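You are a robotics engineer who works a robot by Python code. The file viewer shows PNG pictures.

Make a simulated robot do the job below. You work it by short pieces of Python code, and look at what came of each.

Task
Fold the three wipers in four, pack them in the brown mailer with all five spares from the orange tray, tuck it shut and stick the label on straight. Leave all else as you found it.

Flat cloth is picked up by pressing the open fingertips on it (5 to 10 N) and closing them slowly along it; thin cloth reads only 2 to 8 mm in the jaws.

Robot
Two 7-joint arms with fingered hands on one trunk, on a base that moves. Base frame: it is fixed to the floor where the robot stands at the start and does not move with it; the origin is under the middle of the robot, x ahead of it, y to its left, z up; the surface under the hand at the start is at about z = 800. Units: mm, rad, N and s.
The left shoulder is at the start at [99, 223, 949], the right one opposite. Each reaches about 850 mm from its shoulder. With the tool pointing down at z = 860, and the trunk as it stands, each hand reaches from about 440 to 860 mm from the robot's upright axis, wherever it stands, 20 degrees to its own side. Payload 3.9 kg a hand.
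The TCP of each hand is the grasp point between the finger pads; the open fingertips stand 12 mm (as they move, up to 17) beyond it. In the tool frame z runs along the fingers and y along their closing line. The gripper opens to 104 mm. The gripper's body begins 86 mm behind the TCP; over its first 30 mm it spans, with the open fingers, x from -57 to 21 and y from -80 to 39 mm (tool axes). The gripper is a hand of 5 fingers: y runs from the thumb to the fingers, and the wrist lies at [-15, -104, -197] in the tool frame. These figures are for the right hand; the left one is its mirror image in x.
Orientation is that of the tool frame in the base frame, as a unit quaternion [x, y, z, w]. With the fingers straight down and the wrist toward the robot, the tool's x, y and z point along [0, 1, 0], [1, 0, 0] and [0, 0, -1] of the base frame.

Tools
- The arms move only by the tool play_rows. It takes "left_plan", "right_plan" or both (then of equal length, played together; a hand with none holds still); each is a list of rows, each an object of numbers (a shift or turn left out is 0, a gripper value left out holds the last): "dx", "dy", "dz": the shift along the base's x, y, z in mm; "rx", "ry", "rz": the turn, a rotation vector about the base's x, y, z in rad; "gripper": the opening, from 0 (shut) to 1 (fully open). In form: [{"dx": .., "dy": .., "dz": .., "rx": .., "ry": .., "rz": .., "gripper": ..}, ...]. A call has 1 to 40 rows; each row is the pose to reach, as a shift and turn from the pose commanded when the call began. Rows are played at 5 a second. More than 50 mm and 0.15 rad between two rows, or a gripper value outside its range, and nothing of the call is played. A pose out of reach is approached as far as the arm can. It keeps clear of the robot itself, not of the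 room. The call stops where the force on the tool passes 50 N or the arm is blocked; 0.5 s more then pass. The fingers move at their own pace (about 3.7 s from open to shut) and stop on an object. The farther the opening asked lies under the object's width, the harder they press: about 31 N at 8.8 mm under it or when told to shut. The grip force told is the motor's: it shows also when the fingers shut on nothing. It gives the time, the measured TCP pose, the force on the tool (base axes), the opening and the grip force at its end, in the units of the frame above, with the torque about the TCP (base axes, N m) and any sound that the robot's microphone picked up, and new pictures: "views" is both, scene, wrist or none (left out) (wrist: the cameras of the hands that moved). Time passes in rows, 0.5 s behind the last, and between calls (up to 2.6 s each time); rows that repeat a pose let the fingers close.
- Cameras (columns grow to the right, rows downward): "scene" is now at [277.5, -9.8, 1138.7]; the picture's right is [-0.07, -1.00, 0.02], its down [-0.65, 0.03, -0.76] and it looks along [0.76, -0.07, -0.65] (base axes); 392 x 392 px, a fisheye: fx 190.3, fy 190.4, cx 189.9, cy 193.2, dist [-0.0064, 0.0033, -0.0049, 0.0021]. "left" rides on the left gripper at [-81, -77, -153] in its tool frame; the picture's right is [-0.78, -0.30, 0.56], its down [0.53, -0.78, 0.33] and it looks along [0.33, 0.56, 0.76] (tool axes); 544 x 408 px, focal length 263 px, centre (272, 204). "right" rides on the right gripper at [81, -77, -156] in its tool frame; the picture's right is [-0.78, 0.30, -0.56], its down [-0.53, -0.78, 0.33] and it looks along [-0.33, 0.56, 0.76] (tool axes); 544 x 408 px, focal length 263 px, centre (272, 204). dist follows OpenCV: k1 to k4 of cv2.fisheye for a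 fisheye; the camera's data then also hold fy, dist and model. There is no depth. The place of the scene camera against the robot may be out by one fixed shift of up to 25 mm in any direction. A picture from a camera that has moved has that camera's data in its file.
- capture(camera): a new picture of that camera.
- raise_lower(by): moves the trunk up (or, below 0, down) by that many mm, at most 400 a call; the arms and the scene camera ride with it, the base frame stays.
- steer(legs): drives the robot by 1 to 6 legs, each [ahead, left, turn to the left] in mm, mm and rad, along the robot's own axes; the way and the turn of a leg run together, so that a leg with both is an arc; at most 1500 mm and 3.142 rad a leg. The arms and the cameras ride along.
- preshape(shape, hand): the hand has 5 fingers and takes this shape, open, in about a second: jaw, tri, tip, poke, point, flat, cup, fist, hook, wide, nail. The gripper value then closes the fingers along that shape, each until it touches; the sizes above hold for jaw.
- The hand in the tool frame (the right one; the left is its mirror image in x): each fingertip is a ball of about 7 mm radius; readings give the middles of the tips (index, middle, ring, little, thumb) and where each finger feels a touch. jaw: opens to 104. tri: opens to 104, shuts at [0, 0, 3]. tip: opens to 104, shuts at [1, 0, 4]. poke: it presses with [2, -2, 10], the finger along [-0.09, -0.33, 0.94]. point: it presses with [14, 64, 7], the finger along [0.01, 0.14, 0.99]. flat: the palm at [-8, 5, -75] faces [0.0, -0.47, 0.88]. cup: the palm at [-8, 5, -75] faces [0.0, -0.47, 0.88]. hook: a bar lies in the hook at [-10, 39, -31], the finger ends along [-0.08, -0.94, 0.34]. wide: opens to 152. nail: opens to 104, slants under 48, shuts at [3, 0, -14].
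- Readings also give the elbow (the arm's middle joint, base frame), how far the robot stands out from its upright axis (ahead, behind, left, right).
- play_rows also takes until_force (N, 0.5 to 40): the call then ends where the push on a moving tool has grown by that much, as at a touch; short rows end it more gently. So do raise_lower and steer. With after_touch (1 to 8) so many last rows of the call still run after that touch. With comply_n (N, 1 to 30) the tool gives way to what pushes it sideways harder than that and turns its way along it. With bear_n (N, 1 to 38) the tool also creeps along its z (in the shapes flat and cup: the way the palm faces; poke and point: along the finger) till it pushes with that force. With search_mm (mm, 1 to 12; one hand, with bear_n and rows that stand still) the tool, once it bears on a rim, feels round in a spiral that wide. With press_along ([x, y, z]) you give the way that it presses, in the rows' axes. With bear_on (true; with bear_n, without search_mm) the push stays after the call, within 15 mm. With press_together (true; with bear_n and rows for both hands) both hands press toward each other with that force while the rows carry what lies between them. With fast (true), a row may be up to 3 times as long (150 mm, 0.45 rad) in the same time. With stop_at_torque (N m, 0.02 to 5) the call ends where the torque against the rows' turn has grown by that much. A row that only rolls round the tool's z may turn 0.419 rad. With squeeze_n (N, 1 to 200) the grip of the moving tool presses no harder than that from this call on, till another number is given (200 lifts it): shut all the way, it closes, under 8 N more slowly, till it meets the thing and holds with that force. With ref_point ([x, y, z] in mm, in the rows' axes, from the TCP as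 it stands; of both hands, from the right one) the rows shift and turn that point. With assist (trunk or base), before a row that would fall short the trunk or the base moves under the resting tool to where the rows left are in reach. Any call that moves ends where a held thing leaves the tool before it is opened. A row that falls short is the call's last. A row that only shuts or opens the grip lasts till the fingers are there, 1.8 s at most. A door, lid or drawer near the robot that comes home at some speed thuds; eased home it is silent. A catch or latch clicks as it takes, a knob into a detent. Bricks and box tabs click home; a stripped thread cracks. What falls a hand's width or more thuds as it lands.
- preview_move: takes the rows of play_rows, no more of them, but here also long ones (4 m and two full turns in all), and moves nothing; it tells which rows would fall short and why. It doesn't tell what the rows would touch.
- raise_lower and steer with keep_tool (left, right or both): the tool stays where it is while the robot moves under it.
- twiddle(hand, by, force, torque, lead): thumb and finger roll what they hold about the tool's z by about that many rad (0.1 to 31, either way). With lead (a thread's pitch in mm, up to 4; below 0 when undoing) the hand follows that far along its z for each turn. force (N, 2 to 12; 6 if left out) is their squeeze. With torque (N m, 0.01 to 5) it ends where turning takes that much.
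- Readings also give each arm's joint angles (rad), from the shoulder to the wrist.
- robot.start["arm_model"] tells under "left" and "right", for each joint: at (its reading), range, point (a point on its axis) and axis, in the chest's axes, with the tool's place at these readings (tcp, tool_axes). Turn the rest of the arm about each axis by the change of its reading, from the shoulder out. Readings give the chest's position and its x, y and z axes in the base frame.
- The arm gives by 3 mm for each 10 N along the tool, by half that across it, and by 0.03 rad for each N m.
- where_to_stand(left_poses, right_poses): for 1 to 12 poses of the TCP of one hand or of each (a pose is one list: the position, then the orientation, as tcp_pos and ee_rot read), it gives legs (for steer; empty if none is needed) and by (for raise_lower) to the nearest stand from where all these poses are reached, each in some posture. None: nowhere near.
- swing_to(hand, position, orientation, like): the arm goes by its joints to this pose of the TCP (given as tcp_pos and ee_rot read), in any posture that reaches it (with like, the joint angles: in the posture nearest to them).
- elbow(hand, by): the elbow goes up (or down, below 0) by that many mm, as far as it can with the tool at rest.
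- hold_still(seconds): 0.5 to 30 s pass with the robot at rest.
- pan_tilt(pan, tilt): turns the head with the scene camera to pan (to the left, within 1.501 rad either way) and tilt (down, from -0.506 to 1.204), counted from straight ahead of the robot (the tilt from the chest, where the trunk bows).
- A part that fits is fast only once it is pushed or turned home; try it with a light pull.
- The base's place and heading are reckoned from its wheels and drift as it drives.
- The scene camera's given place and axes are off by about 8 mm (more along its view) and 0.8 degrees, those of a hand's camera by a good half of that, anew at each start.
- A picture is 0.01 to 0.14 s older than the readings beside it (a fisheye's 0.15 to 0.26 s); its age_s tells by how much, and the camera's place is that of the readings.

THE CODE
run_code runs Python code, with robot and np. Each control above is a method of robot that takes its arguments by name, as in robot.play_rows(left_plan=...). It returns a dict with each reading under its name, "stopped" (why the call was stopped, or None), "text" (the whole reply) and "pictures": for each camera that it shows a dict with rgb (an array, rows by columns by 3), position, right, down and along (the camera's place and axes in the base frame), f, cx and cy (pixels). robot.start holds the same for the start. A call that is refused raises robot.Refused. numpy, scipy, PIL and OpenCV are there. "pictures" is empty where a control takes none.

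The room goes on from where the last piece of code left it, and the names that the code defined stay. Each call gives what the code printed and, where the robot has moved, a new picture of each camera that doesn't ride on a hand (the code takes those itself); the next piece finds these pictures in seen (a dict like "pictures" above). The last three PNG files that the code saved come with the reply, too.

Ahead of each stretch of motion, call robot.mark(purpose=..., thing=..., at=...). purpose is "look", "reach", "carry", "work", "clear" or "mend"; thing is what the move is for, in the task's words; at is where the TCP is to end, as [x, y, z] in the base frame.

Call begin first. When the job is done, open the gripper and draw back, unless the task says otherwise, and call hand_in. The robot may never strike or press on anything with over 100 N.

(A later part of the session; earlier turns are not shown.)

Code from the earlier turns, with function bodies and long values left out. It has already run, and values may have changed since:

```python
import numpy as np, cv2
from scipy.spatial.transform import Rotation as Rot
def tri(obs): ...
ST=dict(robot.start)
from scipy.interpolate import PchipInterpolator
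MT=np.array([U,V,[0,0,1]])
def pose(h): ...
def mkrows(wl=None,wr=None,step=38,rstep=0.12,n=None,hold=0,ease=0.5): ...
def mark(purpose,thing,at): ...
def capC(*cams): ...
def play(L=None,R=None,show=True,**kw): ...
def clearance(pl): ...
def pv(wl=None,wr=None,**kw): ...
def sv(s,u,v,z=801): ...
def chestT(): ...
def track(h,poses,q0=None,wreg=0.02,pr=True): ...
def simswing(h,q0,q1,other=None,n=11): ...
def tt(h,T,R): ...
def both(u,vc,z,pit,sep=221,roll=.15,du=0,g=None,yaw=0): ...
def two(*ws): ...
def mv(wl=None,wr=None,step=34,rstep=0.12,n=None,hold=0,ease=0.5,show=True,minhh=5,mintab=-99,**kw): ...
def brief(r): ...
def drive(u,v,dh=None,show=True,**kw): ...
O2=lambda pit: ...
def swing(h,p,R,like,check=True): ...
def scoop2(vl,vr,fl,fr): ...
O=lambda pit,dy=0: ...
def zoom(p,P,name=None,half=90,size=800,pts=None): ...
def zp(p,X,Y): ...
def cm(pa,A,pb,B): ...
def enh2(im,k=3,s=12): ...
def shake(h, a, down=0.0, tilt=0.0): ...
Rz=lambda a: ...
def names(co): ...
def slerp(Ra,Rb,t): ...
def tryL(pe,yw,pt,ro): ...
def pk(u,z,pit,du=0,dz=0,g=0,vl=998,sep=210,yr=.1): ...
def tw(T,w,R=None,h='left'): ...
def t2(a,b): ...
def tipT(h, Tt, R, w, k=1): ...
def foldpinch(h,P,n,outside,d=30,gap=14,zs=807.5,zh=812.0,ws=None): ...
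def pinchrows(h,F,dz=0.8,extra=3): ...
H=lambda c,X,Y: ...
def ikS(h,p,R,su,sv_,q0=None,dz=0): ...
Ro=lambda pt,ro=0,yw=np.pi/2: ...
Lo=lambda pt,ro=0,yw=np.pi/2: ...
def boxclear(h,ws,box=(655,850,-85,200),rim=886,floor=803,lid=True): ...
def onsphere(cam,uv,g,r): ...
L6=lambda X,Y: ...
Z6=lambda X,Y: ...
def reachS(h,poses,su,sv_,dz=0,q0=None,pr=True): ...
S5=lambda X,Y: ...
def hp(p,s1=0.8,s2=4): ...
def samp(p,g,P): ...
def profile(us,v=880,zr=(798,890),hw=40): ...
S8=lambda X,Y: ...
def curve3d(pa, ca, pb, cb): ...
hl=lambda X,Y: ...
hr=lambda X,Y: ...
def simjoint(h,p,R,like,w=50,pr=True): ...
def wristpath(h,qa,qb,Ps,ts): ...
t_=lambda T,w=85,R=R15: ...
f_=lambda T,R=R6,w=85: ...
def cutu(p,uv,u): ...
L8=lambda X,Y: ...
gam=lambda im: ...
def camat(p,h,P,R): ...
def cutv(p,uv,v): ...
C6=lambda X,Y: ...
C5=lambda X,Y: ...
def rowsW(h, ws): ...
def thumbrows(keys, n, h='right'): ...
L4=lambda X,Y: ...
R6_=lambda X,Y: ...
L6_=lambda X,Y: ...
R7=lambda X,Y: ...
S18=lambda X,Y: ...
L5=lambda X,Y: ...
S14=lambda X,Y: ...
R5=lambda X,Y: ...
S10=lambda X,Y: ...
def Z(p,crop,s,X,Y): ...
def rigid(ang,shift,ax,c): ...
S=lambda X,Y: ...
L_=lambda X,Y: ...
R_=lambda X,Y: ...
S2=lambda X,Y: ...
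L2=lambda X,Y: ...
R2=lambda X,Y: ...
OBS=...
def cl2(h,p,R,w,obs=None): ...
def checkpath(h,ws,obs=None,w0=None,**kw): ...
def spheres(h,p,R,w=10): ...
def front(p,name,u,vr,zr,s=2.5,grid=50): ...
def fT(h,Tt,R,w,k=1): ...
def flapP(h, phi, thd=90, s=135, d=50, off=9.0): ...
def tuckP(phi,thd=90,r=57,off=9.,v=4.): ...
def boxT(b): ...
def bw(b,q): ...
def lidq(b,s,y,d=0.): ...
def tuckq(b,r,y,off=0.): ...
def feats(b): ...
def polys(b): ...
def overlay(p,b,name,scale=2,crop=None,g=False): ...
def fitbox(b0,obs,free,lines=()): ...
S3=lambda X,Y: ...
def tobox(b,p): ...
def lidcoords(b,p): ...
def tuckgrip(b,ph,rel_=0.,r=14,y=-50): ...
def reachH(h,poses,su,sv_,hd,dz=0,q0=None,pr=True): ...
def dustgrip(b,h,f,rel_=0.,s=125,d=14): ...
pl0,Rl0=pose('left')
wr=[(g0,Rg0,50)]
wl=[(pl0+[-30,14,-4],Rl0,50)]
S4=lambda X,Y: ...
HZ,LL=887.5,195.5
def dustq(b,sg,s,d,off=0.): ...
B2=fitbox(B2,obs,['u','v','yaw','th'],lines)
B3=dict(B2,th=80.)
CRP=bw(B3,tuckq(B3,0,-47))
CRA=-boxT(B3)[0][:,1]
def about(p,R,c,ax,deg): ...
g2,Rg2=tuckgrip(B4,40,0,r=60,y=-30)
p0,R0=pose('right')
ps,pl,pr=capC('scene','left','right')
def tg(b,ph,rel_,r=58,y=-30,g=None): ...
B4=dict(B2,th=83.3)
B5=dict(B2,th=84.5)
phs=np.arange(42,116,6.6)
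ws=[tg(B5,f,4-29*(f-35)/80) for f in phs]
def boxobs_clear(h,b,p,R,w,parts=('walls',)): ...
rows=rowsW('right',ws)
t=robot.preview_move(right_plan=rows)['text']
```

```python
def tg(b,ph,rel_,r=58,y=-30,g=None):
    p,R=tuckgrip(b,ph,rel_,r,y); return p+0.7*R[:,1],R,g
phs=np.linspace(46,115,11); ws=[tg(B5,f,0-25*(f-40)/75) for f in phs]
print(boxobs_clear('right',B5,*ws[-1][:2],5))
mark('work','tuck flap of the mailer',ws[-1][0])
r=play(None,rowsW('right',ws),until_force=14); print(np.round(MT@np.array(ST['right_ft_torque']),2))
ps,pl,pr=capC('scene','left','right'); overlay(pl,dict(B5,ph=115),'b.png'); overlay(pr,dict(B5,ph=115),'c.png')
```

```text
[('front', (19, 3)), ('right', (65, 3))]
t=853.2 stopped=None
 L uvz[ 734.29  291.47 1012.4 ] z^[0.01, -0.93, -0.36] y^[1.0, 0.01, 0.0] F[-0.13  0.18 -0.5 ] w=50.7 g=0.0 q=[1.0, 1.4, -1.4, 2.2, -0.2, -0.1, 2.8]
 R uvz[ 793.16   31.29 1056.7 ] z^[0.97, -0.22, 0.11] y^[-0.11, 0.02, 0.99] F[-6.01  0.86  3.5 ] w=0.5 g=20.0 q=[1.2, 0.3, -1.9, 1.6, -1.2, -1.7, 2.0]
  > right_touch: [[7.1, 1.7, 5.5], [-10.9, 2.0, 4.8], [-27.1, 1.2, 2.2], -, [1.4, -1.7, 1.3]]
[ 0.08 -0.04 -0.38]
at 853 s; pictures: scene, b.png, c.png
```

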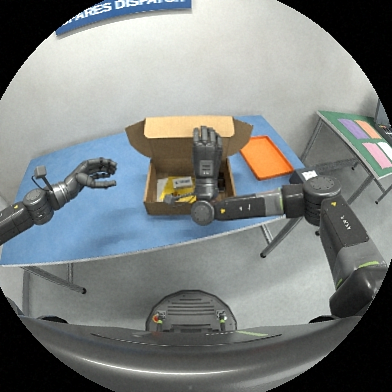

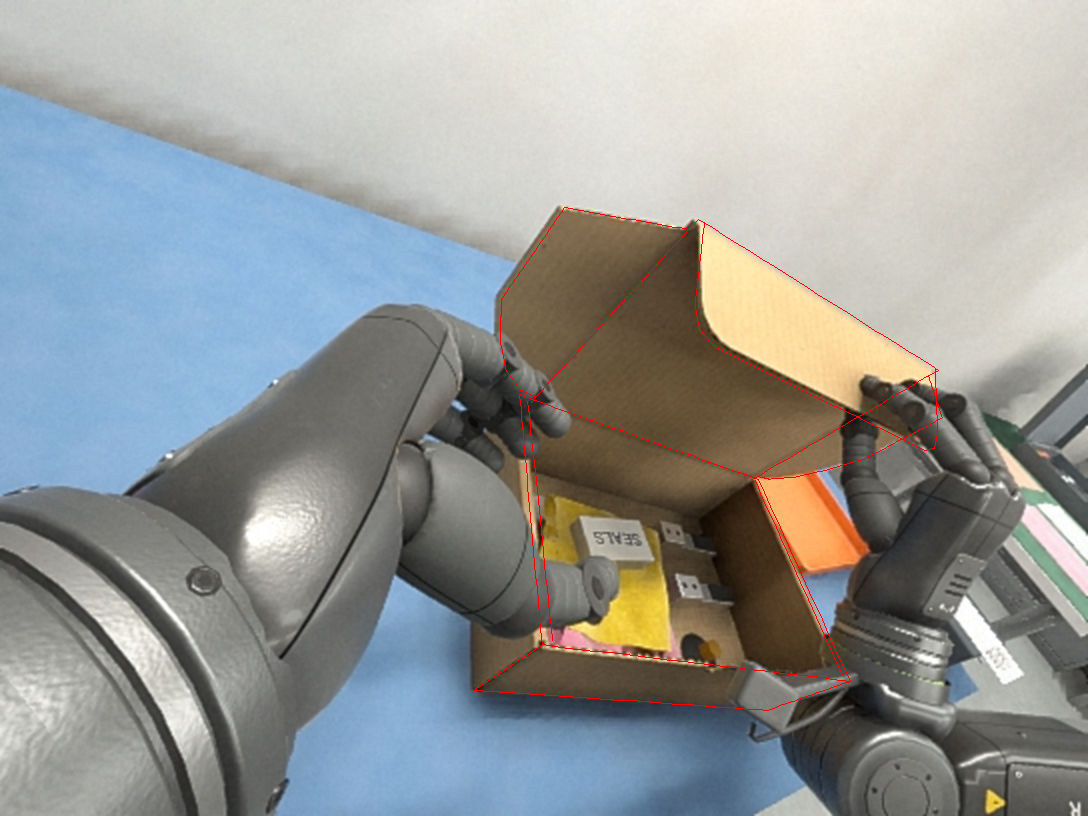

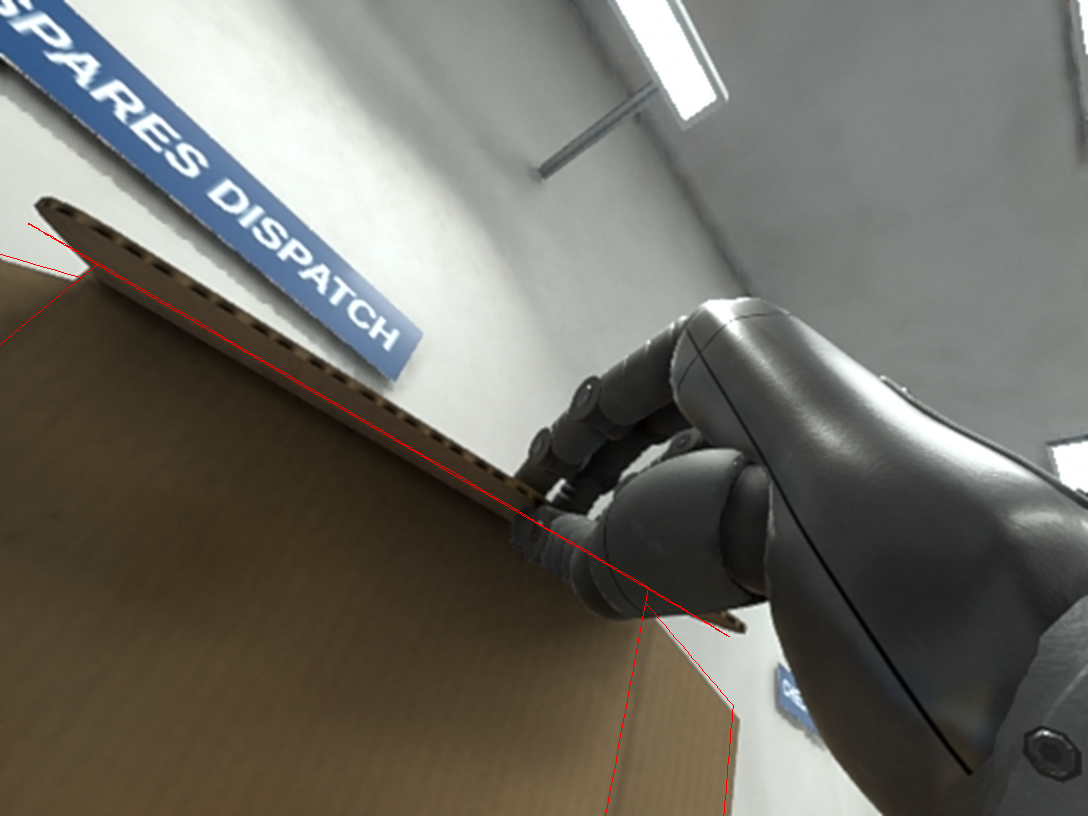

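```python
def plate_dist(C_,P):
    P=np.array(P); n=np.cross(P[1]-P[0],P[-1]-P[0]) if np.linalg.norm(np.cross(P[1]-P[0],P[-1]-P[0]))>1e-6 else np.cross(P[2]-P[0],P[-1]-P[0]); n/=np.linalg.norm(n); dn=(C_-P[0])@n; cen=P.mean(0); inside=np.ones(len(C_),bool); de=np.full(len(C_),1e9)
    for A_,B_ in zip(P,np.roll(P,-1,0)):
        e=B_-A_; m=np.cross(n,e); m*=np.sign((cen-A_)@m); inside&=((C_-A_)@m>=0); t=np.clip((C_-A_)@e/(e@e),0,1); de=np.minimum(de,np.linalg.norm(C_-A_-t[:,None]*e,axis=1))
    return np.where(inside,abs(dn),de)
def cl3(h,b,p,R,w,top_=3):
    C_,r_=spheres(h,np.array(p,float),R,w); PP=polys(b); out=dict(boxobs_clear(h,b,p,R,w))
    for nm,P in zip(('lid','tuck','dustL','dustR'),PP[3:]):
        d=plate_dist(C_,P)-r_-1.5; out[nm]=(round(float(d.min())),int(d.argmin()))
    out['printer']=list(cl2(h,p,R,w,[OBS[-1]]).values())[0]
    return sorted(out.items(),key=lambda kv:kv[1][0])[:top_]
def rowposes(h,rows):
    p0,R0=pose(h); w=ST[h+'_grip_width']; out=[]
    for r_ in rows:
        if 'gripper' in r_: w=r_['gripper']*104
        out.append((p0+MT@np.array([r_['dx'],r_['dy'],r_['dz']]),Rot.from_rotvec(MT@np.array([r_['rx'],r_['ry'],r_['rz']])).as_matrix()@R0,w))
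    return out
def check3(b,wl,wr,**kw):
    pl_=mkrows(wl,wr,**kw)
    for k,rows in pl_.items():
        h=k[:-5]; print(h,[(c[0][0],c[0][1][0]) for c in (cl3(h,b,*q) for q in rowposes(h,rows))])
def dg(b,h,f,psi,s=130,d=55,g=None,comp=0.):
    p,R=dustgrip(b,h,f,psi-f,s,d); sg=1 if h=='left' else -1
    return p-sg*comp*boxT(b)[0][:,1],R,g
B6=dict(B2,th=84,ph=72,fl=0,fr=0)
rel_ws=[tg(B5,f,rl,g=g) for f,rl,g in [(104,-22,0),(95,-19,0),(86,-16,0),(80,-14,22),(77,-13,30),(75,-12,36)]]
print([np.round(w[0]).tolist() for w in rel_ws])
gl,gr=dg(B6,'left',0,20,g=40),dg(B6,'right',0,20,g=40); print(np.round(gl[0]),np.round(gr[0]))
print(cl3('left',B6,*gl),cl3('right',B6,*gr))
for h in ('left','right'):
    s_=[dg(B6,h,f,psi) for f,psi in [(0,20),(15,37),(35,50),(60,60),(80,67),(98,72)]]
    reachH(h,s_,258,188,-.227,q0=[.6,.7,-.8,1.5,1,.4,1.2])
    print(cl3(h,dict(B6,fl=98,fr=98),*s_[-1][:2],2))
```

```text
[[792.0, 33.0, 1064.0], [790.0, 33.0, 1073.0], [789.0, 33.0, 1082.0], [789.0, 33.0, 1088.0], [789.0, 33.0, 1092.0], [790.0, 33.0, 1094.0]]
[ 903.  237. 1019.] [ 815. -142. 1019.]
[('dustL', (15, 15)), ('lid', (42, 16)), ('tuck', (74, 16))] [('dustR', (15, 15)), ('lid', (42, 16)), ('tuck', (74, 16))]
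0 [0.96, 0.91, -1.24, 1.44, 1.01, 0.33, 1.71] e=0,0.00
1 [0.83, 0.92, -1.19, 1.7, 2.13, 0.54, 0.52] e=0,0.00
2 [0.59, 0.78, -0.94, 1.84, 2.33, 0.79, 0.09] e=0,0.00
3 [0.36, 0.5, -0.67, 1.9, 2.26, 0.88, -0.23] e=0,0.00
4 [0.28, 0.27, -0.58, 1.88, 2.11, 0.92, -0.36] e=0,0.00
5 [0.31, 0.18, -0.62, 1.83, 2.01, 1.03, -0.35] e=0,0.00
[('dustL', (-4, 16)), ('lid', (43, 12)), ('front', (53, 5))]
0 [0.96, 0.91, -1.25, 1.44, 1.0, 0.34, 1.73] e=0,0.00
1 [0.83, 0.92, -1.18, 1.7, 2.12, 0.53, 0.54] e=0,0.00
2 [0.59, 0.79, -0.94, 1.84, 2.32, 0.78, 0.11] e=0,0.00
3 [0.36, 0.51, -0.67, 1.9, 2.26, 0.88, -0.22] e=0,0.00
4 [0.28, 0.28, -0.57, 1.89, 2.12, 0.92, -0.35] e=0,0.00
5 [0.3, 0.18, -0.61, 1.84, 2.02, 1.03, -0.35] e=0,0.00
[('dustR', (-4, 16)), ('lid', (43, 12)), ('front', (53, 5))]
at 853 s; pictures: none, as the robot has not moved
```

```python
mark('clear','tuck flap of the mailer',rel_ws[-1][0])
r=play(None,rowsW('right',rel_ws))
p0,R0=pose('right'); pl0,Rl0=pose('left')
gl,gr=dg(B6,'left',0,20,g=40),dg(B6,'right',0,20,g=40)
prel,prer=dg(B6,'left',0,20,d=102,g=40),dg(B6,'right',0,20,d=102,g=40)
wr=[(p0-38*R0[:,2],R0,40),(bw(B6,[-150,-130,285]),slerp(R0,gr[1],.35),40),(bw(B6,[-100,-235,245]),slerp(R0,gr[1],.75),40),(prer[0]-[8,6,0],gr[1],40),gr]
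wl=[(pl0,Rl0,40),(bw(B6,[-150,235,213]),slerp(Rl0,gl[1],.3),40),(bw(B6,[-85,258,217]),slerp(Rl0,gl[1],.7),40),(prel[0]-[5,-8,0],gl[1],40),gl]
check3(B6,wl,wr); pv(wl,wr)
pl=capC('left'); overlay(pl,B6,'b.png')
```

```text
Traceback (most recent call last):
  File "code340", line 2, in <module>
    r=play(None,rowsW('right',rel_ws))
  File "code18", line 12, in play
    return upd(robot.play_rows(**d,**kw),show)
               ~~~~~~~~~~~~~~~^^^^^^^^^^
Refused: row 1 steps farther than a row can; nothing moved
at 853 s; pictures: scene
```

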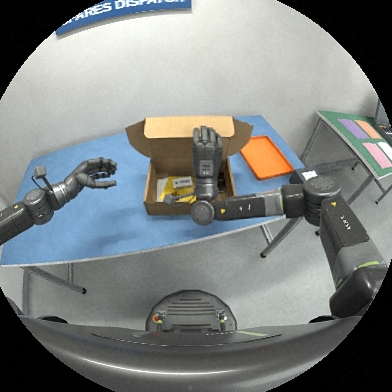

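```python
rel_ws=[tg(B5,f,rl,g=g) for f,rl,g in [(107,-23,0),(98,-20,0),(89,-17,0),(82,-15,22),(78,-13,30),(75,-12,36)]]
r=play(None,rowsW('right',rel_ws))
p0,R0=pose('right'); pl0,Rl0=pose('left')
gl,gr=dg(B6,'left',0,20,g=40),dg(B6,'right',0,20,g=40)
prel,prer=dg(B6,'left',0,20,d=102,g=40),dg(B6,'right',0,20,d=102,g=40)
wr=[(p0-38*R0[:,2],R0,40),(bw(B6,[-150,-130,285]),slerp(R0,gr[1],.35),40),(bw(B6,[-100,-235,245]),slerp(R0,gr[1],.75),40),(prer[0]-[8,6,0],gr[1],40),gr]
wl=[(pl0,Rl0,40),(bw(B6,[-150,235,213]),slerp(Rl0,gl[1],.3),40),(bw(B6,[-85,258,217]),slerp(Rl0,gl[1],.7),40),(prel[0]-[5,-8,0],gl[1],40),gl]
check3(B6,wl,wr); pv(wl,wr)
pl,pr=capC('left','right'); overlay(pl,B6,'b.png'); overlay(pr,B6,'c.png')
```

```text
t=855.1 stopped=None
 L uvz[ 735.09  291.49 1012.  ] z^[0.01, -0.93, -0.36] y^[1.0, 0.01, 0.0] F[-0.03  0.2  -0.2 ] w=50.7 g=0.2 q=[1.0, 1.4, -1.4, 2.2, -0.1, -0.1, 2.8]
 R uvz[ 792.27   33.07 1090.4 ] z^[0.9, -0.21, -0.37] y^[0.36, -0.08, 0.93] F[-1.42  1.29 -1.3 ] w=34.9 g=0.3 q=[1.3, 0.4, -1.7, 2.0, -0.6, -1.6, 1.7]
left [('left', 118), ('left', 118), ('left', 118), ('left', 120), ('dustL', 122), ('dustL', 115), ('dustL', 107), ('dustL', 99), ('dustL', 92), ('dustL', 85), ('dustL', 79), ('dustL', 72), ('dustL', 65), ('dustL', 59), ('dustL', 52), ('dustL', 47), ('dustL', 44), ('dustL', 34), ('dustL', 24), ('dustL', 16), ('dustL', 15)]
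right [('tuck', 16), ('tuck', 21), ('tuck', 25), ('tuck', 28), ('tuck', 31), ('tuck', 32), ('tuck', 32), ('tuck', 35), ('tuck', 36), ('tuck', 45), ('tuck', 61), ('dustR', 70), ('dustR', 63), ('dustR', 59), ('dustR', 49), ('dustR', 40), ('dustR', 38), ('dustR', 35), ('dustR', 23), ('dustR', 15), ('dustR', 15)]
21 rows: every row is in reach || hand-hand (137, 0, 16, 0)  table (np.float64(131.8), 20, 'right', 3)
at 855 s; pictures: scene, b.png, c.png
```

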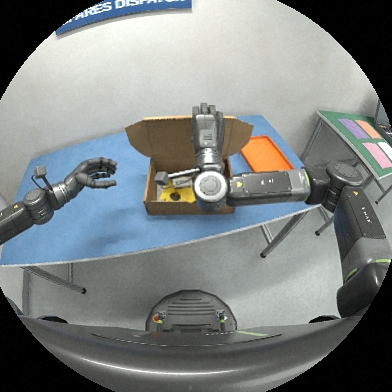

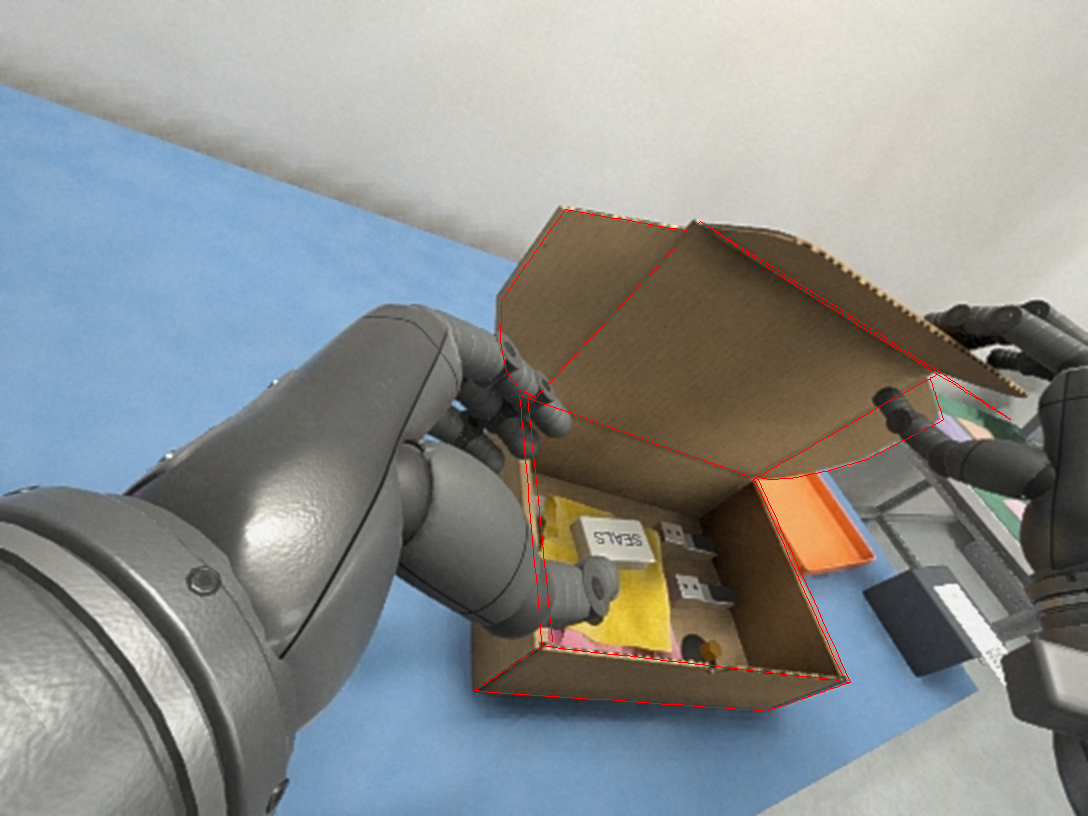

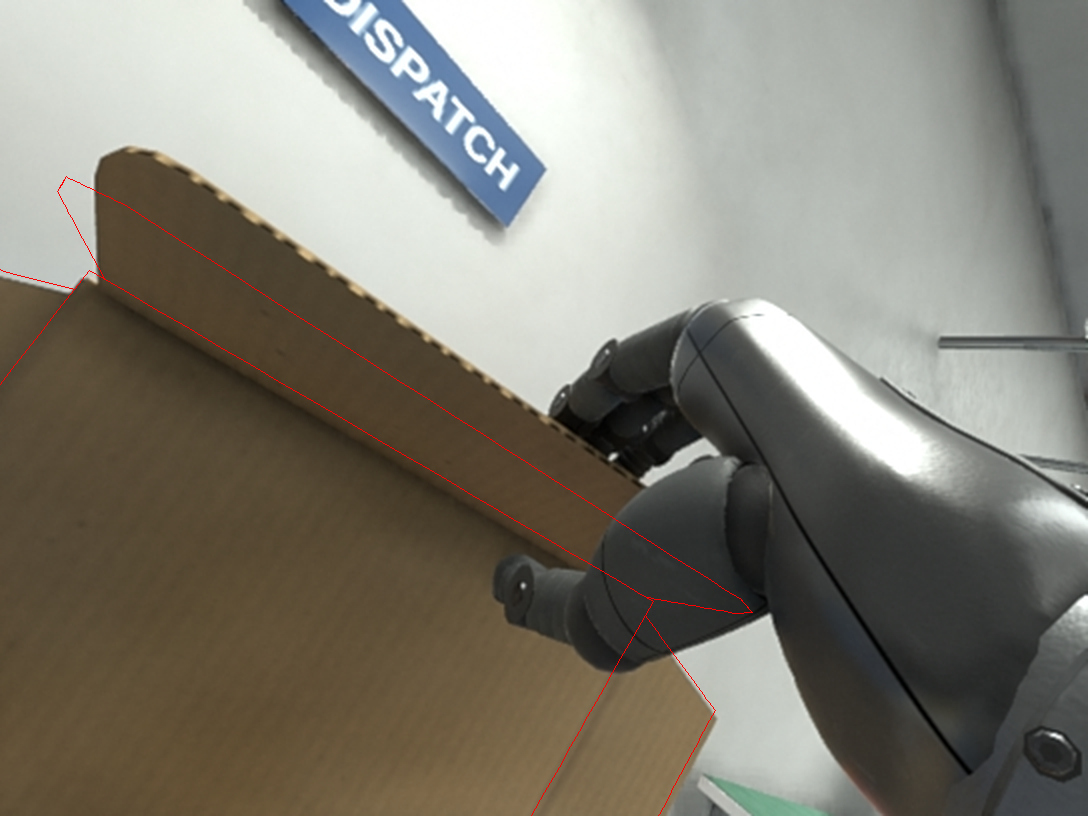

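```python
B6['ph']=58
wr[0]=(p0-38*R0[:,2]+8*R0[:,1],R0,42); wr[1]=(bw(B6,[-150,-130,292]),slerp(R0,gr[1],.35),42)
check3(B6,wl,wr)
mark('reach','dust flaps of the mailer',gr[0])
mv(wl,wr,step=30,rstep=.11)
ps,pl,pr=capC('scene','left','right'); overlay(pl,B6,'b.png'); overlay(pr,B6,'c.png'); overlay(ps,B6,'a.png',4.5,(70,80,310,240))
```

```text
left [('left', 118), ('left', 118), ('left', 118), ('left', 120), ('dustL', 122), ('dustL', 115), ('dustL', 107), ('dustL', 99), ('dustL', 92), ('dustL', 85), ('dustL', 79), ('dustL', 72), ('dustL', 65), ('dustL', 59), ('dustL', 52), ('dustL', 47), ('dustL', 44), ('dustL', 34), ('dustL', 24), ('dustL', 16), ('dustL', 15)]
right [('tuck', 6), ('tuck', 14), ('tuck', 18), ('tuck', 25), ('tuck', 30), ('tuck', 34), ('tuck', 36), ('tuck', 39), ('tuck', 41), ('tuck', 50), ('tuck', 65), ('dustR', 71), ('dustR', 63), ('dustR', 59), ('dustR', 49), ('dustR', 40), ('dustR', 38), ('dustR', 35), ('dustR', 23), ('dustR', 15), ('dustR', 15)]
22 rows hand-hand (136, 0, 16, 0)  table (np.float64(131.8), 21, 'right', 3)
t=861.2 stopped=None
 L uvz[ 903.25  237.07 1018.8 ] z^[0.12, -0.99, 0.03] y^[0.99, 0.12, 0.1] F[ 0.42  0.57 -0.5 ] w=40.3 g=0.0 q=[0.7, 0.8, -0.7, 1.5, -0.1, 0.2, 2.6]
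 R uvz[ 815.55 -141.64 1018.7 ] z^[0.55, 0.84, 0.03] y^[0.83, -0.55, 0.1] F[-1.42  1.9   0.  ] w=40.5 g=0.0 q=[0.6, 0.8, -0.7, 1.5, -0.2, 0.2, 2.7]
at 861 s; pictures: scene, b.png, c.png, a.png
```

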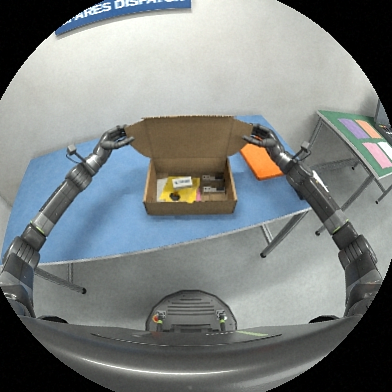

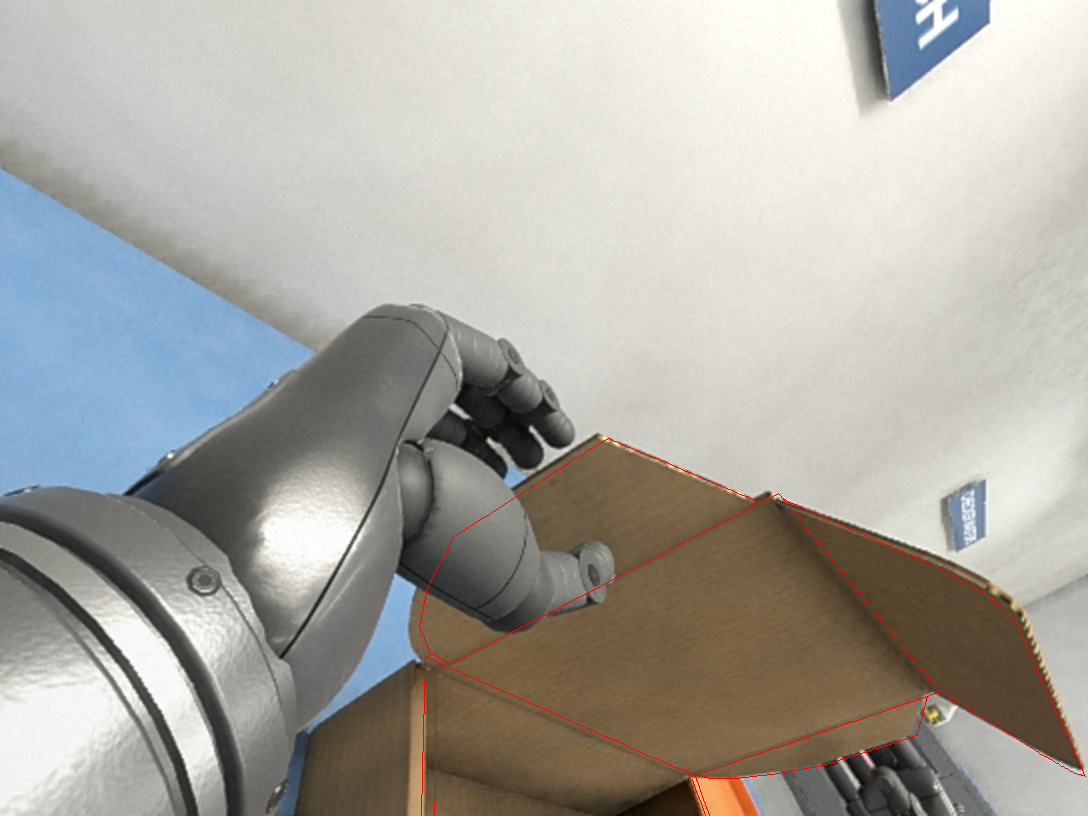

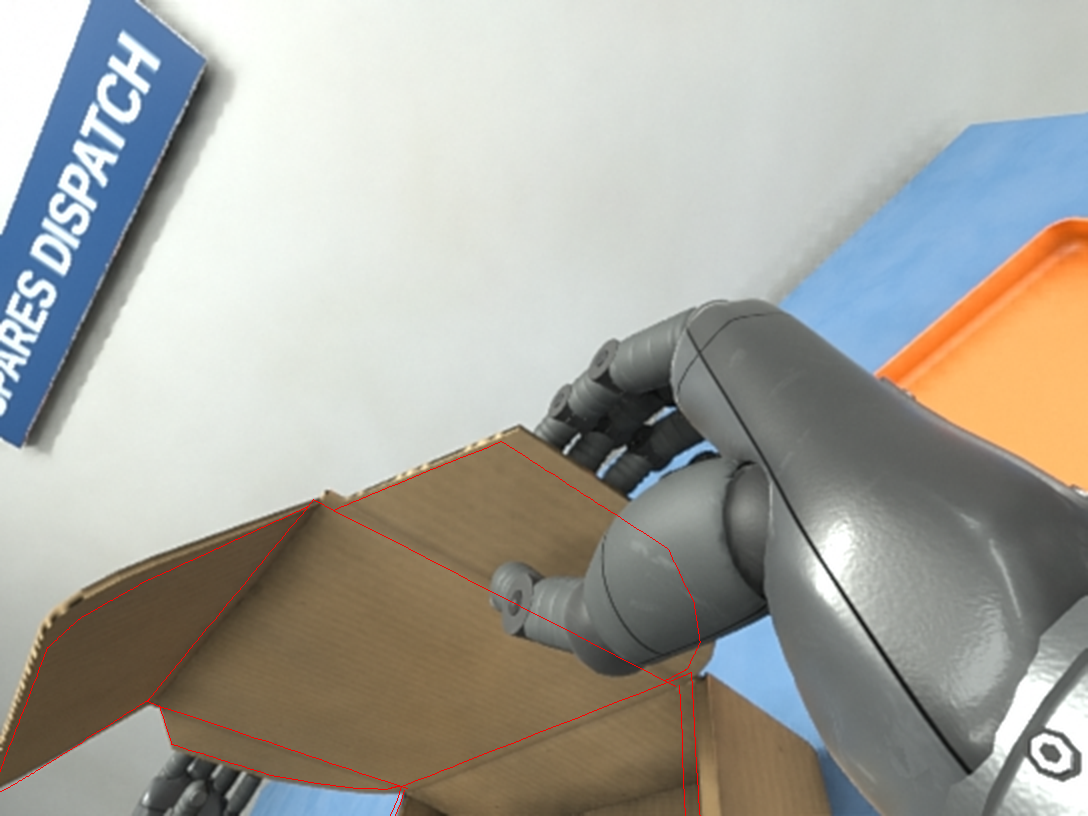

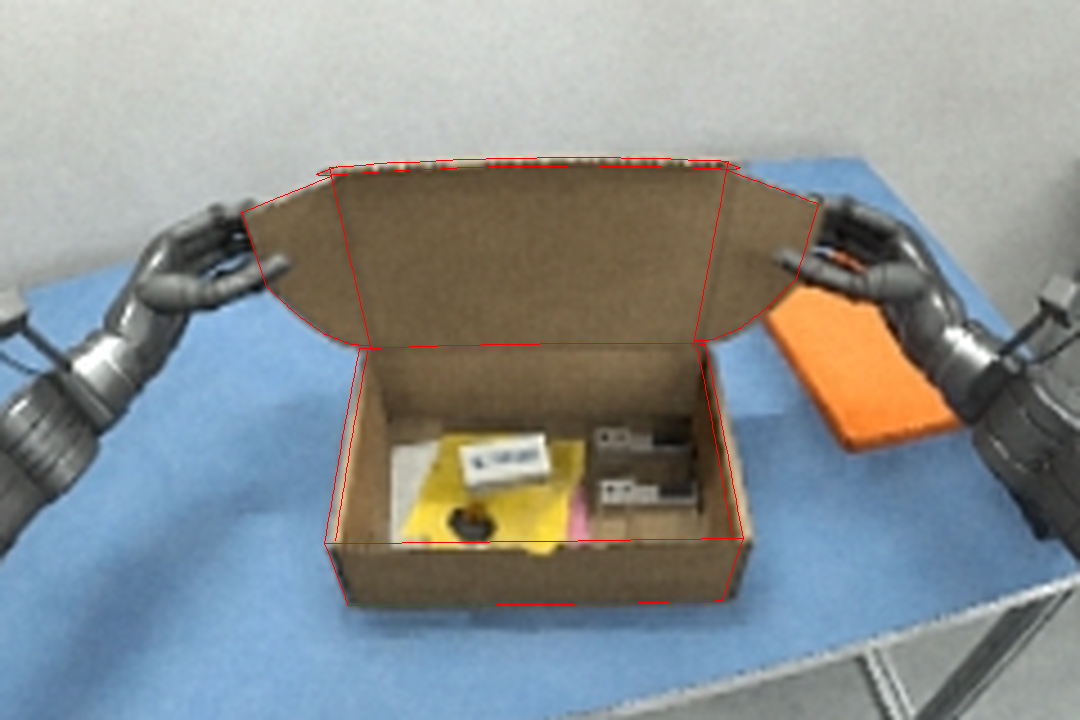

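```python
obs=[('dtL',H(pl,600,435)),('lidL',H(pl,771,493)),('dtR',H(pl,917,736)),('lidR',H(pl,933,693)),('inBR',H(pl,692,777)),('rimBL',H(pl,415,664)),('botBL',H(pl,308,731)),
     ('dtR',H(pr,520,427)),('lidR',H(pr,328,491)),('dtL',H(pr,172,746)),('lidL',H(pr,152,703)),('inBL',H(pr,402,790)),('rimBR',H(pr,711,679)),('botBR',H(pr,814,744))]
lines=[(lambda b,t:tuckq(b,75,110-220*t),H(pl,1055,690)),(lambda b,t:tuckq(b,75,110-220*t),H(pr,22,690))]
B7=fitbox(B6,obs,['u','v','yaw','th','ph'],lines)
for h,cam in (('left',pl),('right',pr)):
    print(h,'own-camera fit'); fitbox(B7,[o for o in obs if o[1][0] is cam],['u','v','th'])
for k in ('dtL','dtR','lidL','lidR'):
    p_,r_=tri([o[1] for o in obs if o[0]==k]); print(k,lidcoords(B7,p_),np.round(r_,1))
keys=[(0,20),(8,29),(17,37),(27,44),(38,51),(50,56),(62,61),(74,65),(86,69),(98,72)]
F=PchipInterpolator([k[0] for k in keys],[k[1] for k in keys]); fs=[4,8,13,19,26,34,42,50,58,66,74,82,90,97,102]
def foldrows(b): return [rowsW(h,[dg(b,h,f,float(F(min(f,98))),comp=min(2.,f/6)) for f in fs]) for h in ('left','right')]
rl,rr=foldrows(B7); t=robot.preview_move(left_plan=rl,right_plan=rr)['text']; print([l for l in t.split('\n') if 'fingertips at' not in l], clearance(dict(left_plan=rl,right_plan=rr)))
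```

```text
{'u': 872.6, 'v': 42.4, 'yaw': -12.7, 'th': 84.9, 'ph': 54.7, 'fl': 0.0, 'fr': 0.0}
[5.6, 2.1, 3.7, -0.5, -1.3, -2.5, 1.7, -2.9, 0.7, 1.0, 6.5, -2.1, 6.0, 0.5, -6.5, 1.7, -4.1, -0.7, 0.4, -2.1, -1.4, -2.9, 1.2, 0.7, -8.4, -4.5, -3.6, 1.1, 0.2, -0.2]
left own-camera fit
{'u': 872.6, 'v': 50.9, 'yaw': -12.7, 'th': 83.8, 'ph': 54.7, 'fl': 0.0, 'fr': 0.0}
[0.4, 0.1, 2.7, -0.7, -0.6, -0.5, 3.1, -0.6, -1.3, 1.3, 0.5, -3.0, -0.6, 0.4]
right own-camera fit
{'u': 869.9, 'v': 35.7, 'yaw': -12.7, 'th': 83.8, 'ph': 54.7, 'fl': 0.0, 'fr': 0.0}
[-0.9, -0.4, -3.0, -0.8, -0.2, -0.1, -2.7, -0.7, 3.2, 0.7, -2.6, -5.7, 2.7, 0.7]
dtL [160.  214.6  -1. ] [0.1 0.1]
dtR [ 160.5 -215.2   -2.1] [0.3 0.3]
lidL [192.5 139.5  -1.3] [0.6 0.6]
lidR [ 192.2 -139.8   -1.4] [0.8 0.8]
['every row is in reach'] hand-hand (62, 14, 3, 3)  table (np.float64(124.4), 11, 'left', 3)
at 861 s; pictures: scene
```

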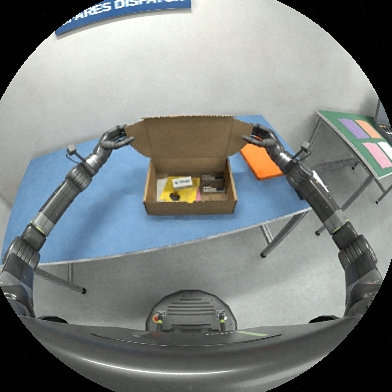

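```python
HW=139.
def dustq(b,sg,s,d,off=0.):
    t=np.radians(b['th']); f=np.radians(b['fl'] if sg>0 else b['fr']); inn=np.array([-np.sin(t),0,-np.cos(t)]); ov=np.array([0,sg,0.])
    return lidq(b,s+2.5,sg*HW)+d*(np.cos(f)*ov+np.sin(f)*inn)+off*(-np.cos(f)*inn+np.sin(f)*ov)
def feats(b):
    F={}
    for nm,sg in (('L',1),('R',-1)):
        F['rimF'+nm]=[-198,sg*150,87]; F['botF'+nm]=[-197,sg*150,0]; F['rimB'+nm]=[3,sg*150,87]; F['botB'+nm]=[3.5,sg*150,0]; F['floorB'+nm]=[-1,sg*142,3]; F['inB'+nm]=[-1,sg*142,87]
        F['lid'+nm]=lidq(b,LL-1,sg*HW); F['tb'+nm]=tuckq(b,0,sg*134); F['tc'+nm]=tuckq(b,69.5,sg*128)
        F['dt'+nm]=dustq(b,sg,158,75); F['dm'+nm]=dustq(b,sg,82,75); F['db'+nm]=dustq(b,sg,185,0)
    return {k:bw(b,q) for k,q in F.items()}
def polys(b):
    P=[[[-198,150,87],[-198,-150,87],[3,-150,87],[3,150,87],[-198,150,87],[-197,150,0],[-197,-150,0],[-198,-150,87]],[[-195,142,87],[-1,142,87]],[[-195,-142,87],[-1,-142,87]],
       [lidq(b,0,HW),lidq(b,LL,HW),lidq(b,LL,-HW),lidq(b,0,-HW)],
       [tuckq(b,r,y) for r,y in [(0,134),(56,134),(69.5,128),(75,114),(75,-114),(69.5,-128),(56,-134),(0,-134)]]]
    for sg in (1,-1): P.append([dustq(b,sg,s,d) for s,d in [(5,0),(7,16),(22,38),(48,57),(82,75),(158,75),(185,0)]])
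    return [bw(b,np.array(p,float)) for p in P]
B7=fitbox(B7,obs,['u','v','yaw','th','ph'],lines)
print([lidcoords(B7,pose(h)[0]+pose(h)[1]@[0,0,3.5]).tolist() for h in ('left','right')])
def dg(b,h,f,psi,s=130,d=53,g=None,comp=0.):
    p,R=dustgrip(b,h,f,psi-f,s,d); sg=1 if h=='left' else -1
    return p-sg*comp*boxT(b)[0][:,1],R,g
mark('reach','dust flaps of the mailer',dg(B7,'right',1,20)[0])
rl,rr=[rowsW(h,[dg(B7,h,1,20,g=g) for g in (30,0,0)]) for h in ('left','right')]
r=play(rl,rr,squeeze_n=16)
ps,pl,pr=capC('scene','left','right'); overlay(pl,B7,'b.png'); overlay(pr,B7,'c.png')
```

```text
{'u': 872.3, 'v': 42.6, 'yaw': -12.7, 'th': 84.6, 'ph': 55.1, 'fl': 0.0, 'fr': 0.0}
[1.0, 0.1, 1.8, -0.5, -0.6, -0.6, 2.2, -1.1, 0.9, 1.8, 4.0, -2.3, 4.0, 0.1, -1.4, -0.2, -2.3, -0.4, -0.2, -0.3, -1.8, -1.1, 1.0, 1.4, -5.8, -4.4, -1.5, 1.0, 0.1, -0.1]
[[131.9, 193.3, 0.9], [132.0, -188.9, -1.1]]
t=863.9 stopped=None
 L uvz[ 900.85  234.97 1019.3 ] z^[0.13, -0.99, 0.04] y^[0.99, 0.13, 0.09] F[ 0.68 -1.71 -0.6 ] w=0.3 g=15.7 q=[0.6, 0.8, -0.7, 1.5, -0.1, 0.2, 2.6]
 R uvz[ 814.47 -144.45 1019.  ] z^[0.53, 0.84, 0.03] y^[0.84, -0.53, 0.09] F[-1.83  3.25  0.7 ] w=0.0 g=15.5 q=[0.6, 0.8, -0.7, 1.5, -0.2, 0.2, 2.7]
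  > left_mean force: [0.38, -1.54, -0.48]
  > left_touch: [[-6.7, -2.0, 2.1], [9.8, -1.7, 2.0], [27.9, -1.1, -2.0], [42.6, 2.1, -12.6], [-0.4, -5.1, 4.3]]
  > right_mean force: [-1.0, 3.33, 0.89]
  > right_touch: [[7.2, 3.5, -13.9], [-9.7, -0.3, 0.9], [-28.0, -0.4, -0.8], -, [0.2, -4.0, 3.6]]
at 864 s; pictures: scene, b.png, c.png
```

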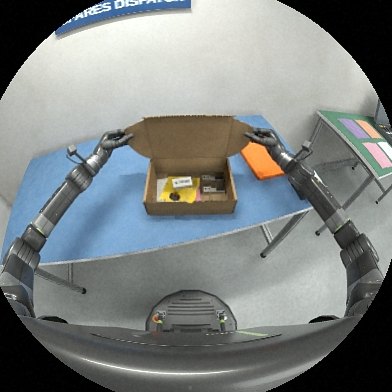

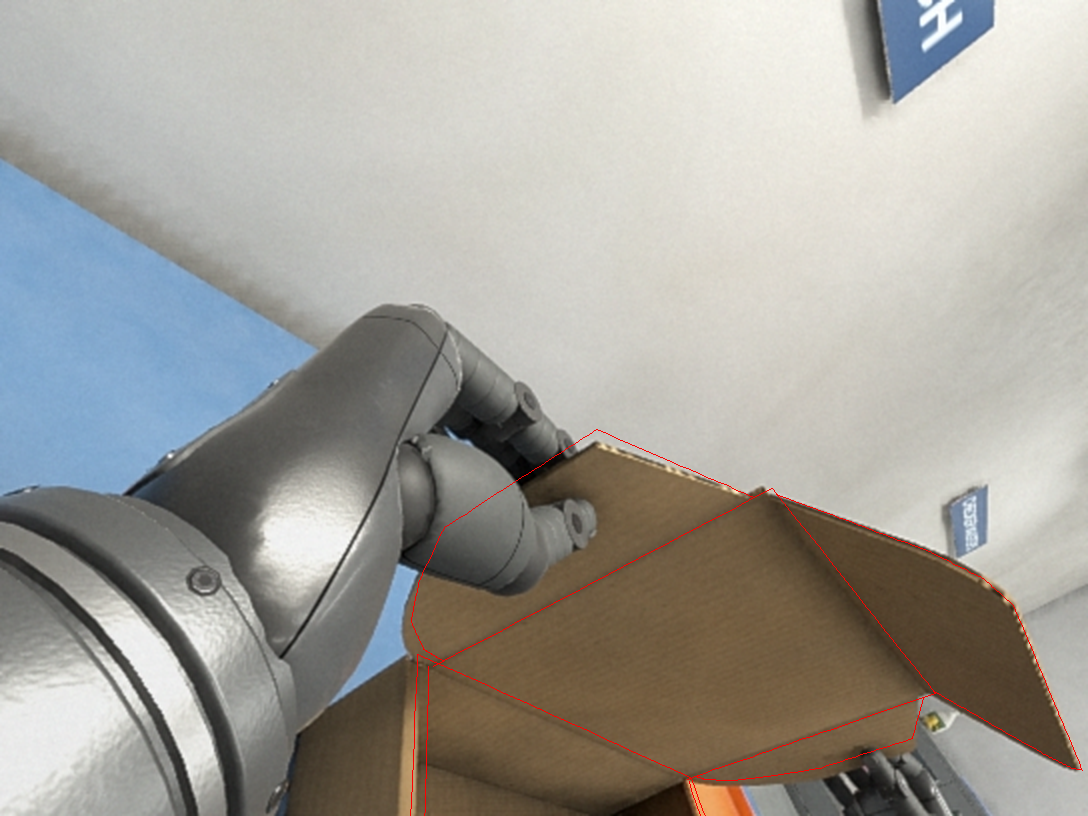

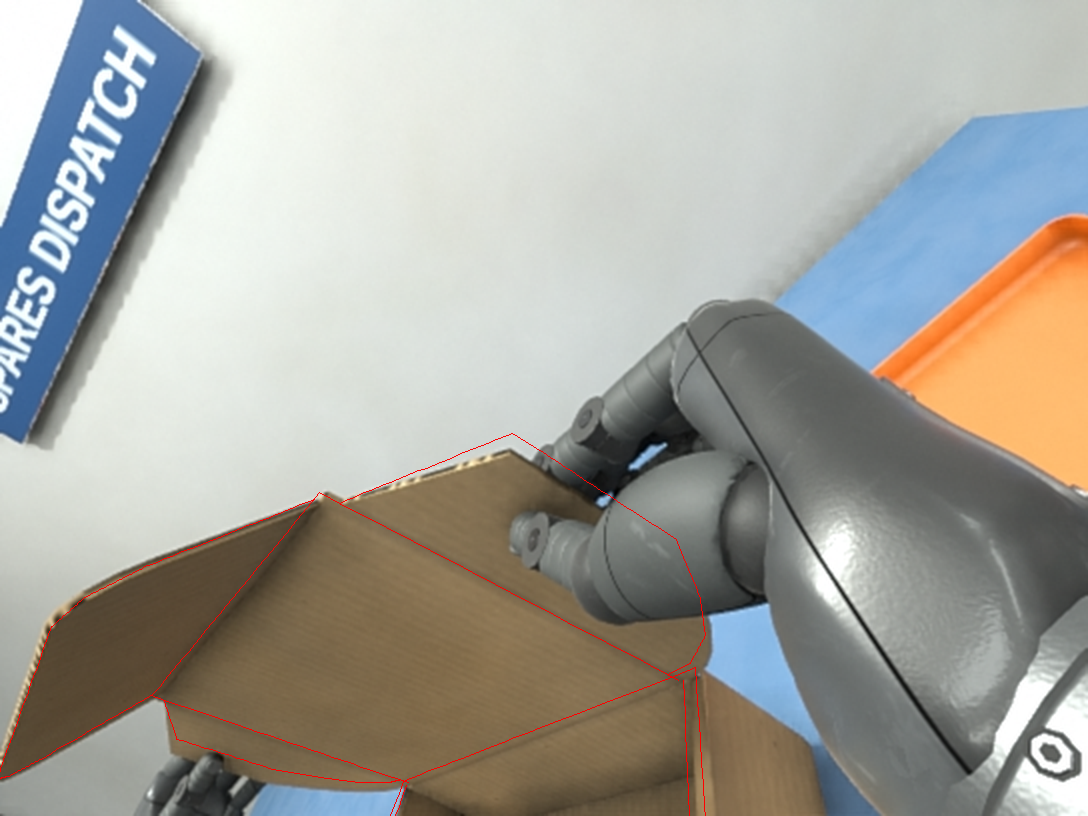

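```python
fs=[7,12,18,25,33,42,50,58,66,74,82,90,97,103]
rl,rr=foldrows(B7); t=robot.preview_move(left_plan=rl,right_plan=rr)['text']; print([l for l in t.split('\n') if 'fingertips at' not in l])
mark('work','dust flaps of the mailer',dg(B7,'right',103,72)[0])
r=play(rl[:6],rr[:6],until_force=14)
ps,pl,pr=capC('scene','left','right'); Bx=dict(B7,fl=42,fr=42); overlay(pl,Bx,'b.png'); overlay(pr,Bx,'c.png'); overlay(ps,Bx,'a.png',4.5,(70,80,310,240))
```

```text
['every row is in reach']
t=866.1 stopped=None
 L uvz[ 862.25  231.25 1015.9 ] z^[0.64, -0.77, 0.07] y^[0.76, 0.64, 0.06] F[2.01 3.26 0.1 ] w=0.2 g=16.0 q=[0.2, 0.3, -0.2, 1.9, -0.5, -0.5, 2.3]
 R uvz[ 782.57 -122.8  1015.3 ] z^[0.91, 0.41, 0.08] y^[0.41, -0.91, 0.06] F[-2.77 -0.44 -0.9 ] w=0.0 g=15.8 q=[0.2, 0.3, -0.3, 1.9, -0.6, -0.5, 2.5]
  > left_touch: [[-6.5, -1.5, 3.7], [9.9, -0.9, 1.9], [27.8, 0.6, -0.9], [42.8, 4.0, -12.9], [-0.2, -5.4, 2.8]]
  > right_touch: [[5.9, -2.0, 3.6], [-9.7, -0.5, 1.3], [-26.9, -0.2, -1.4], -, [-0.1, -3.6, 3.8]]
at 866 s; pictures: scene, b.png, c.png, a.png
```

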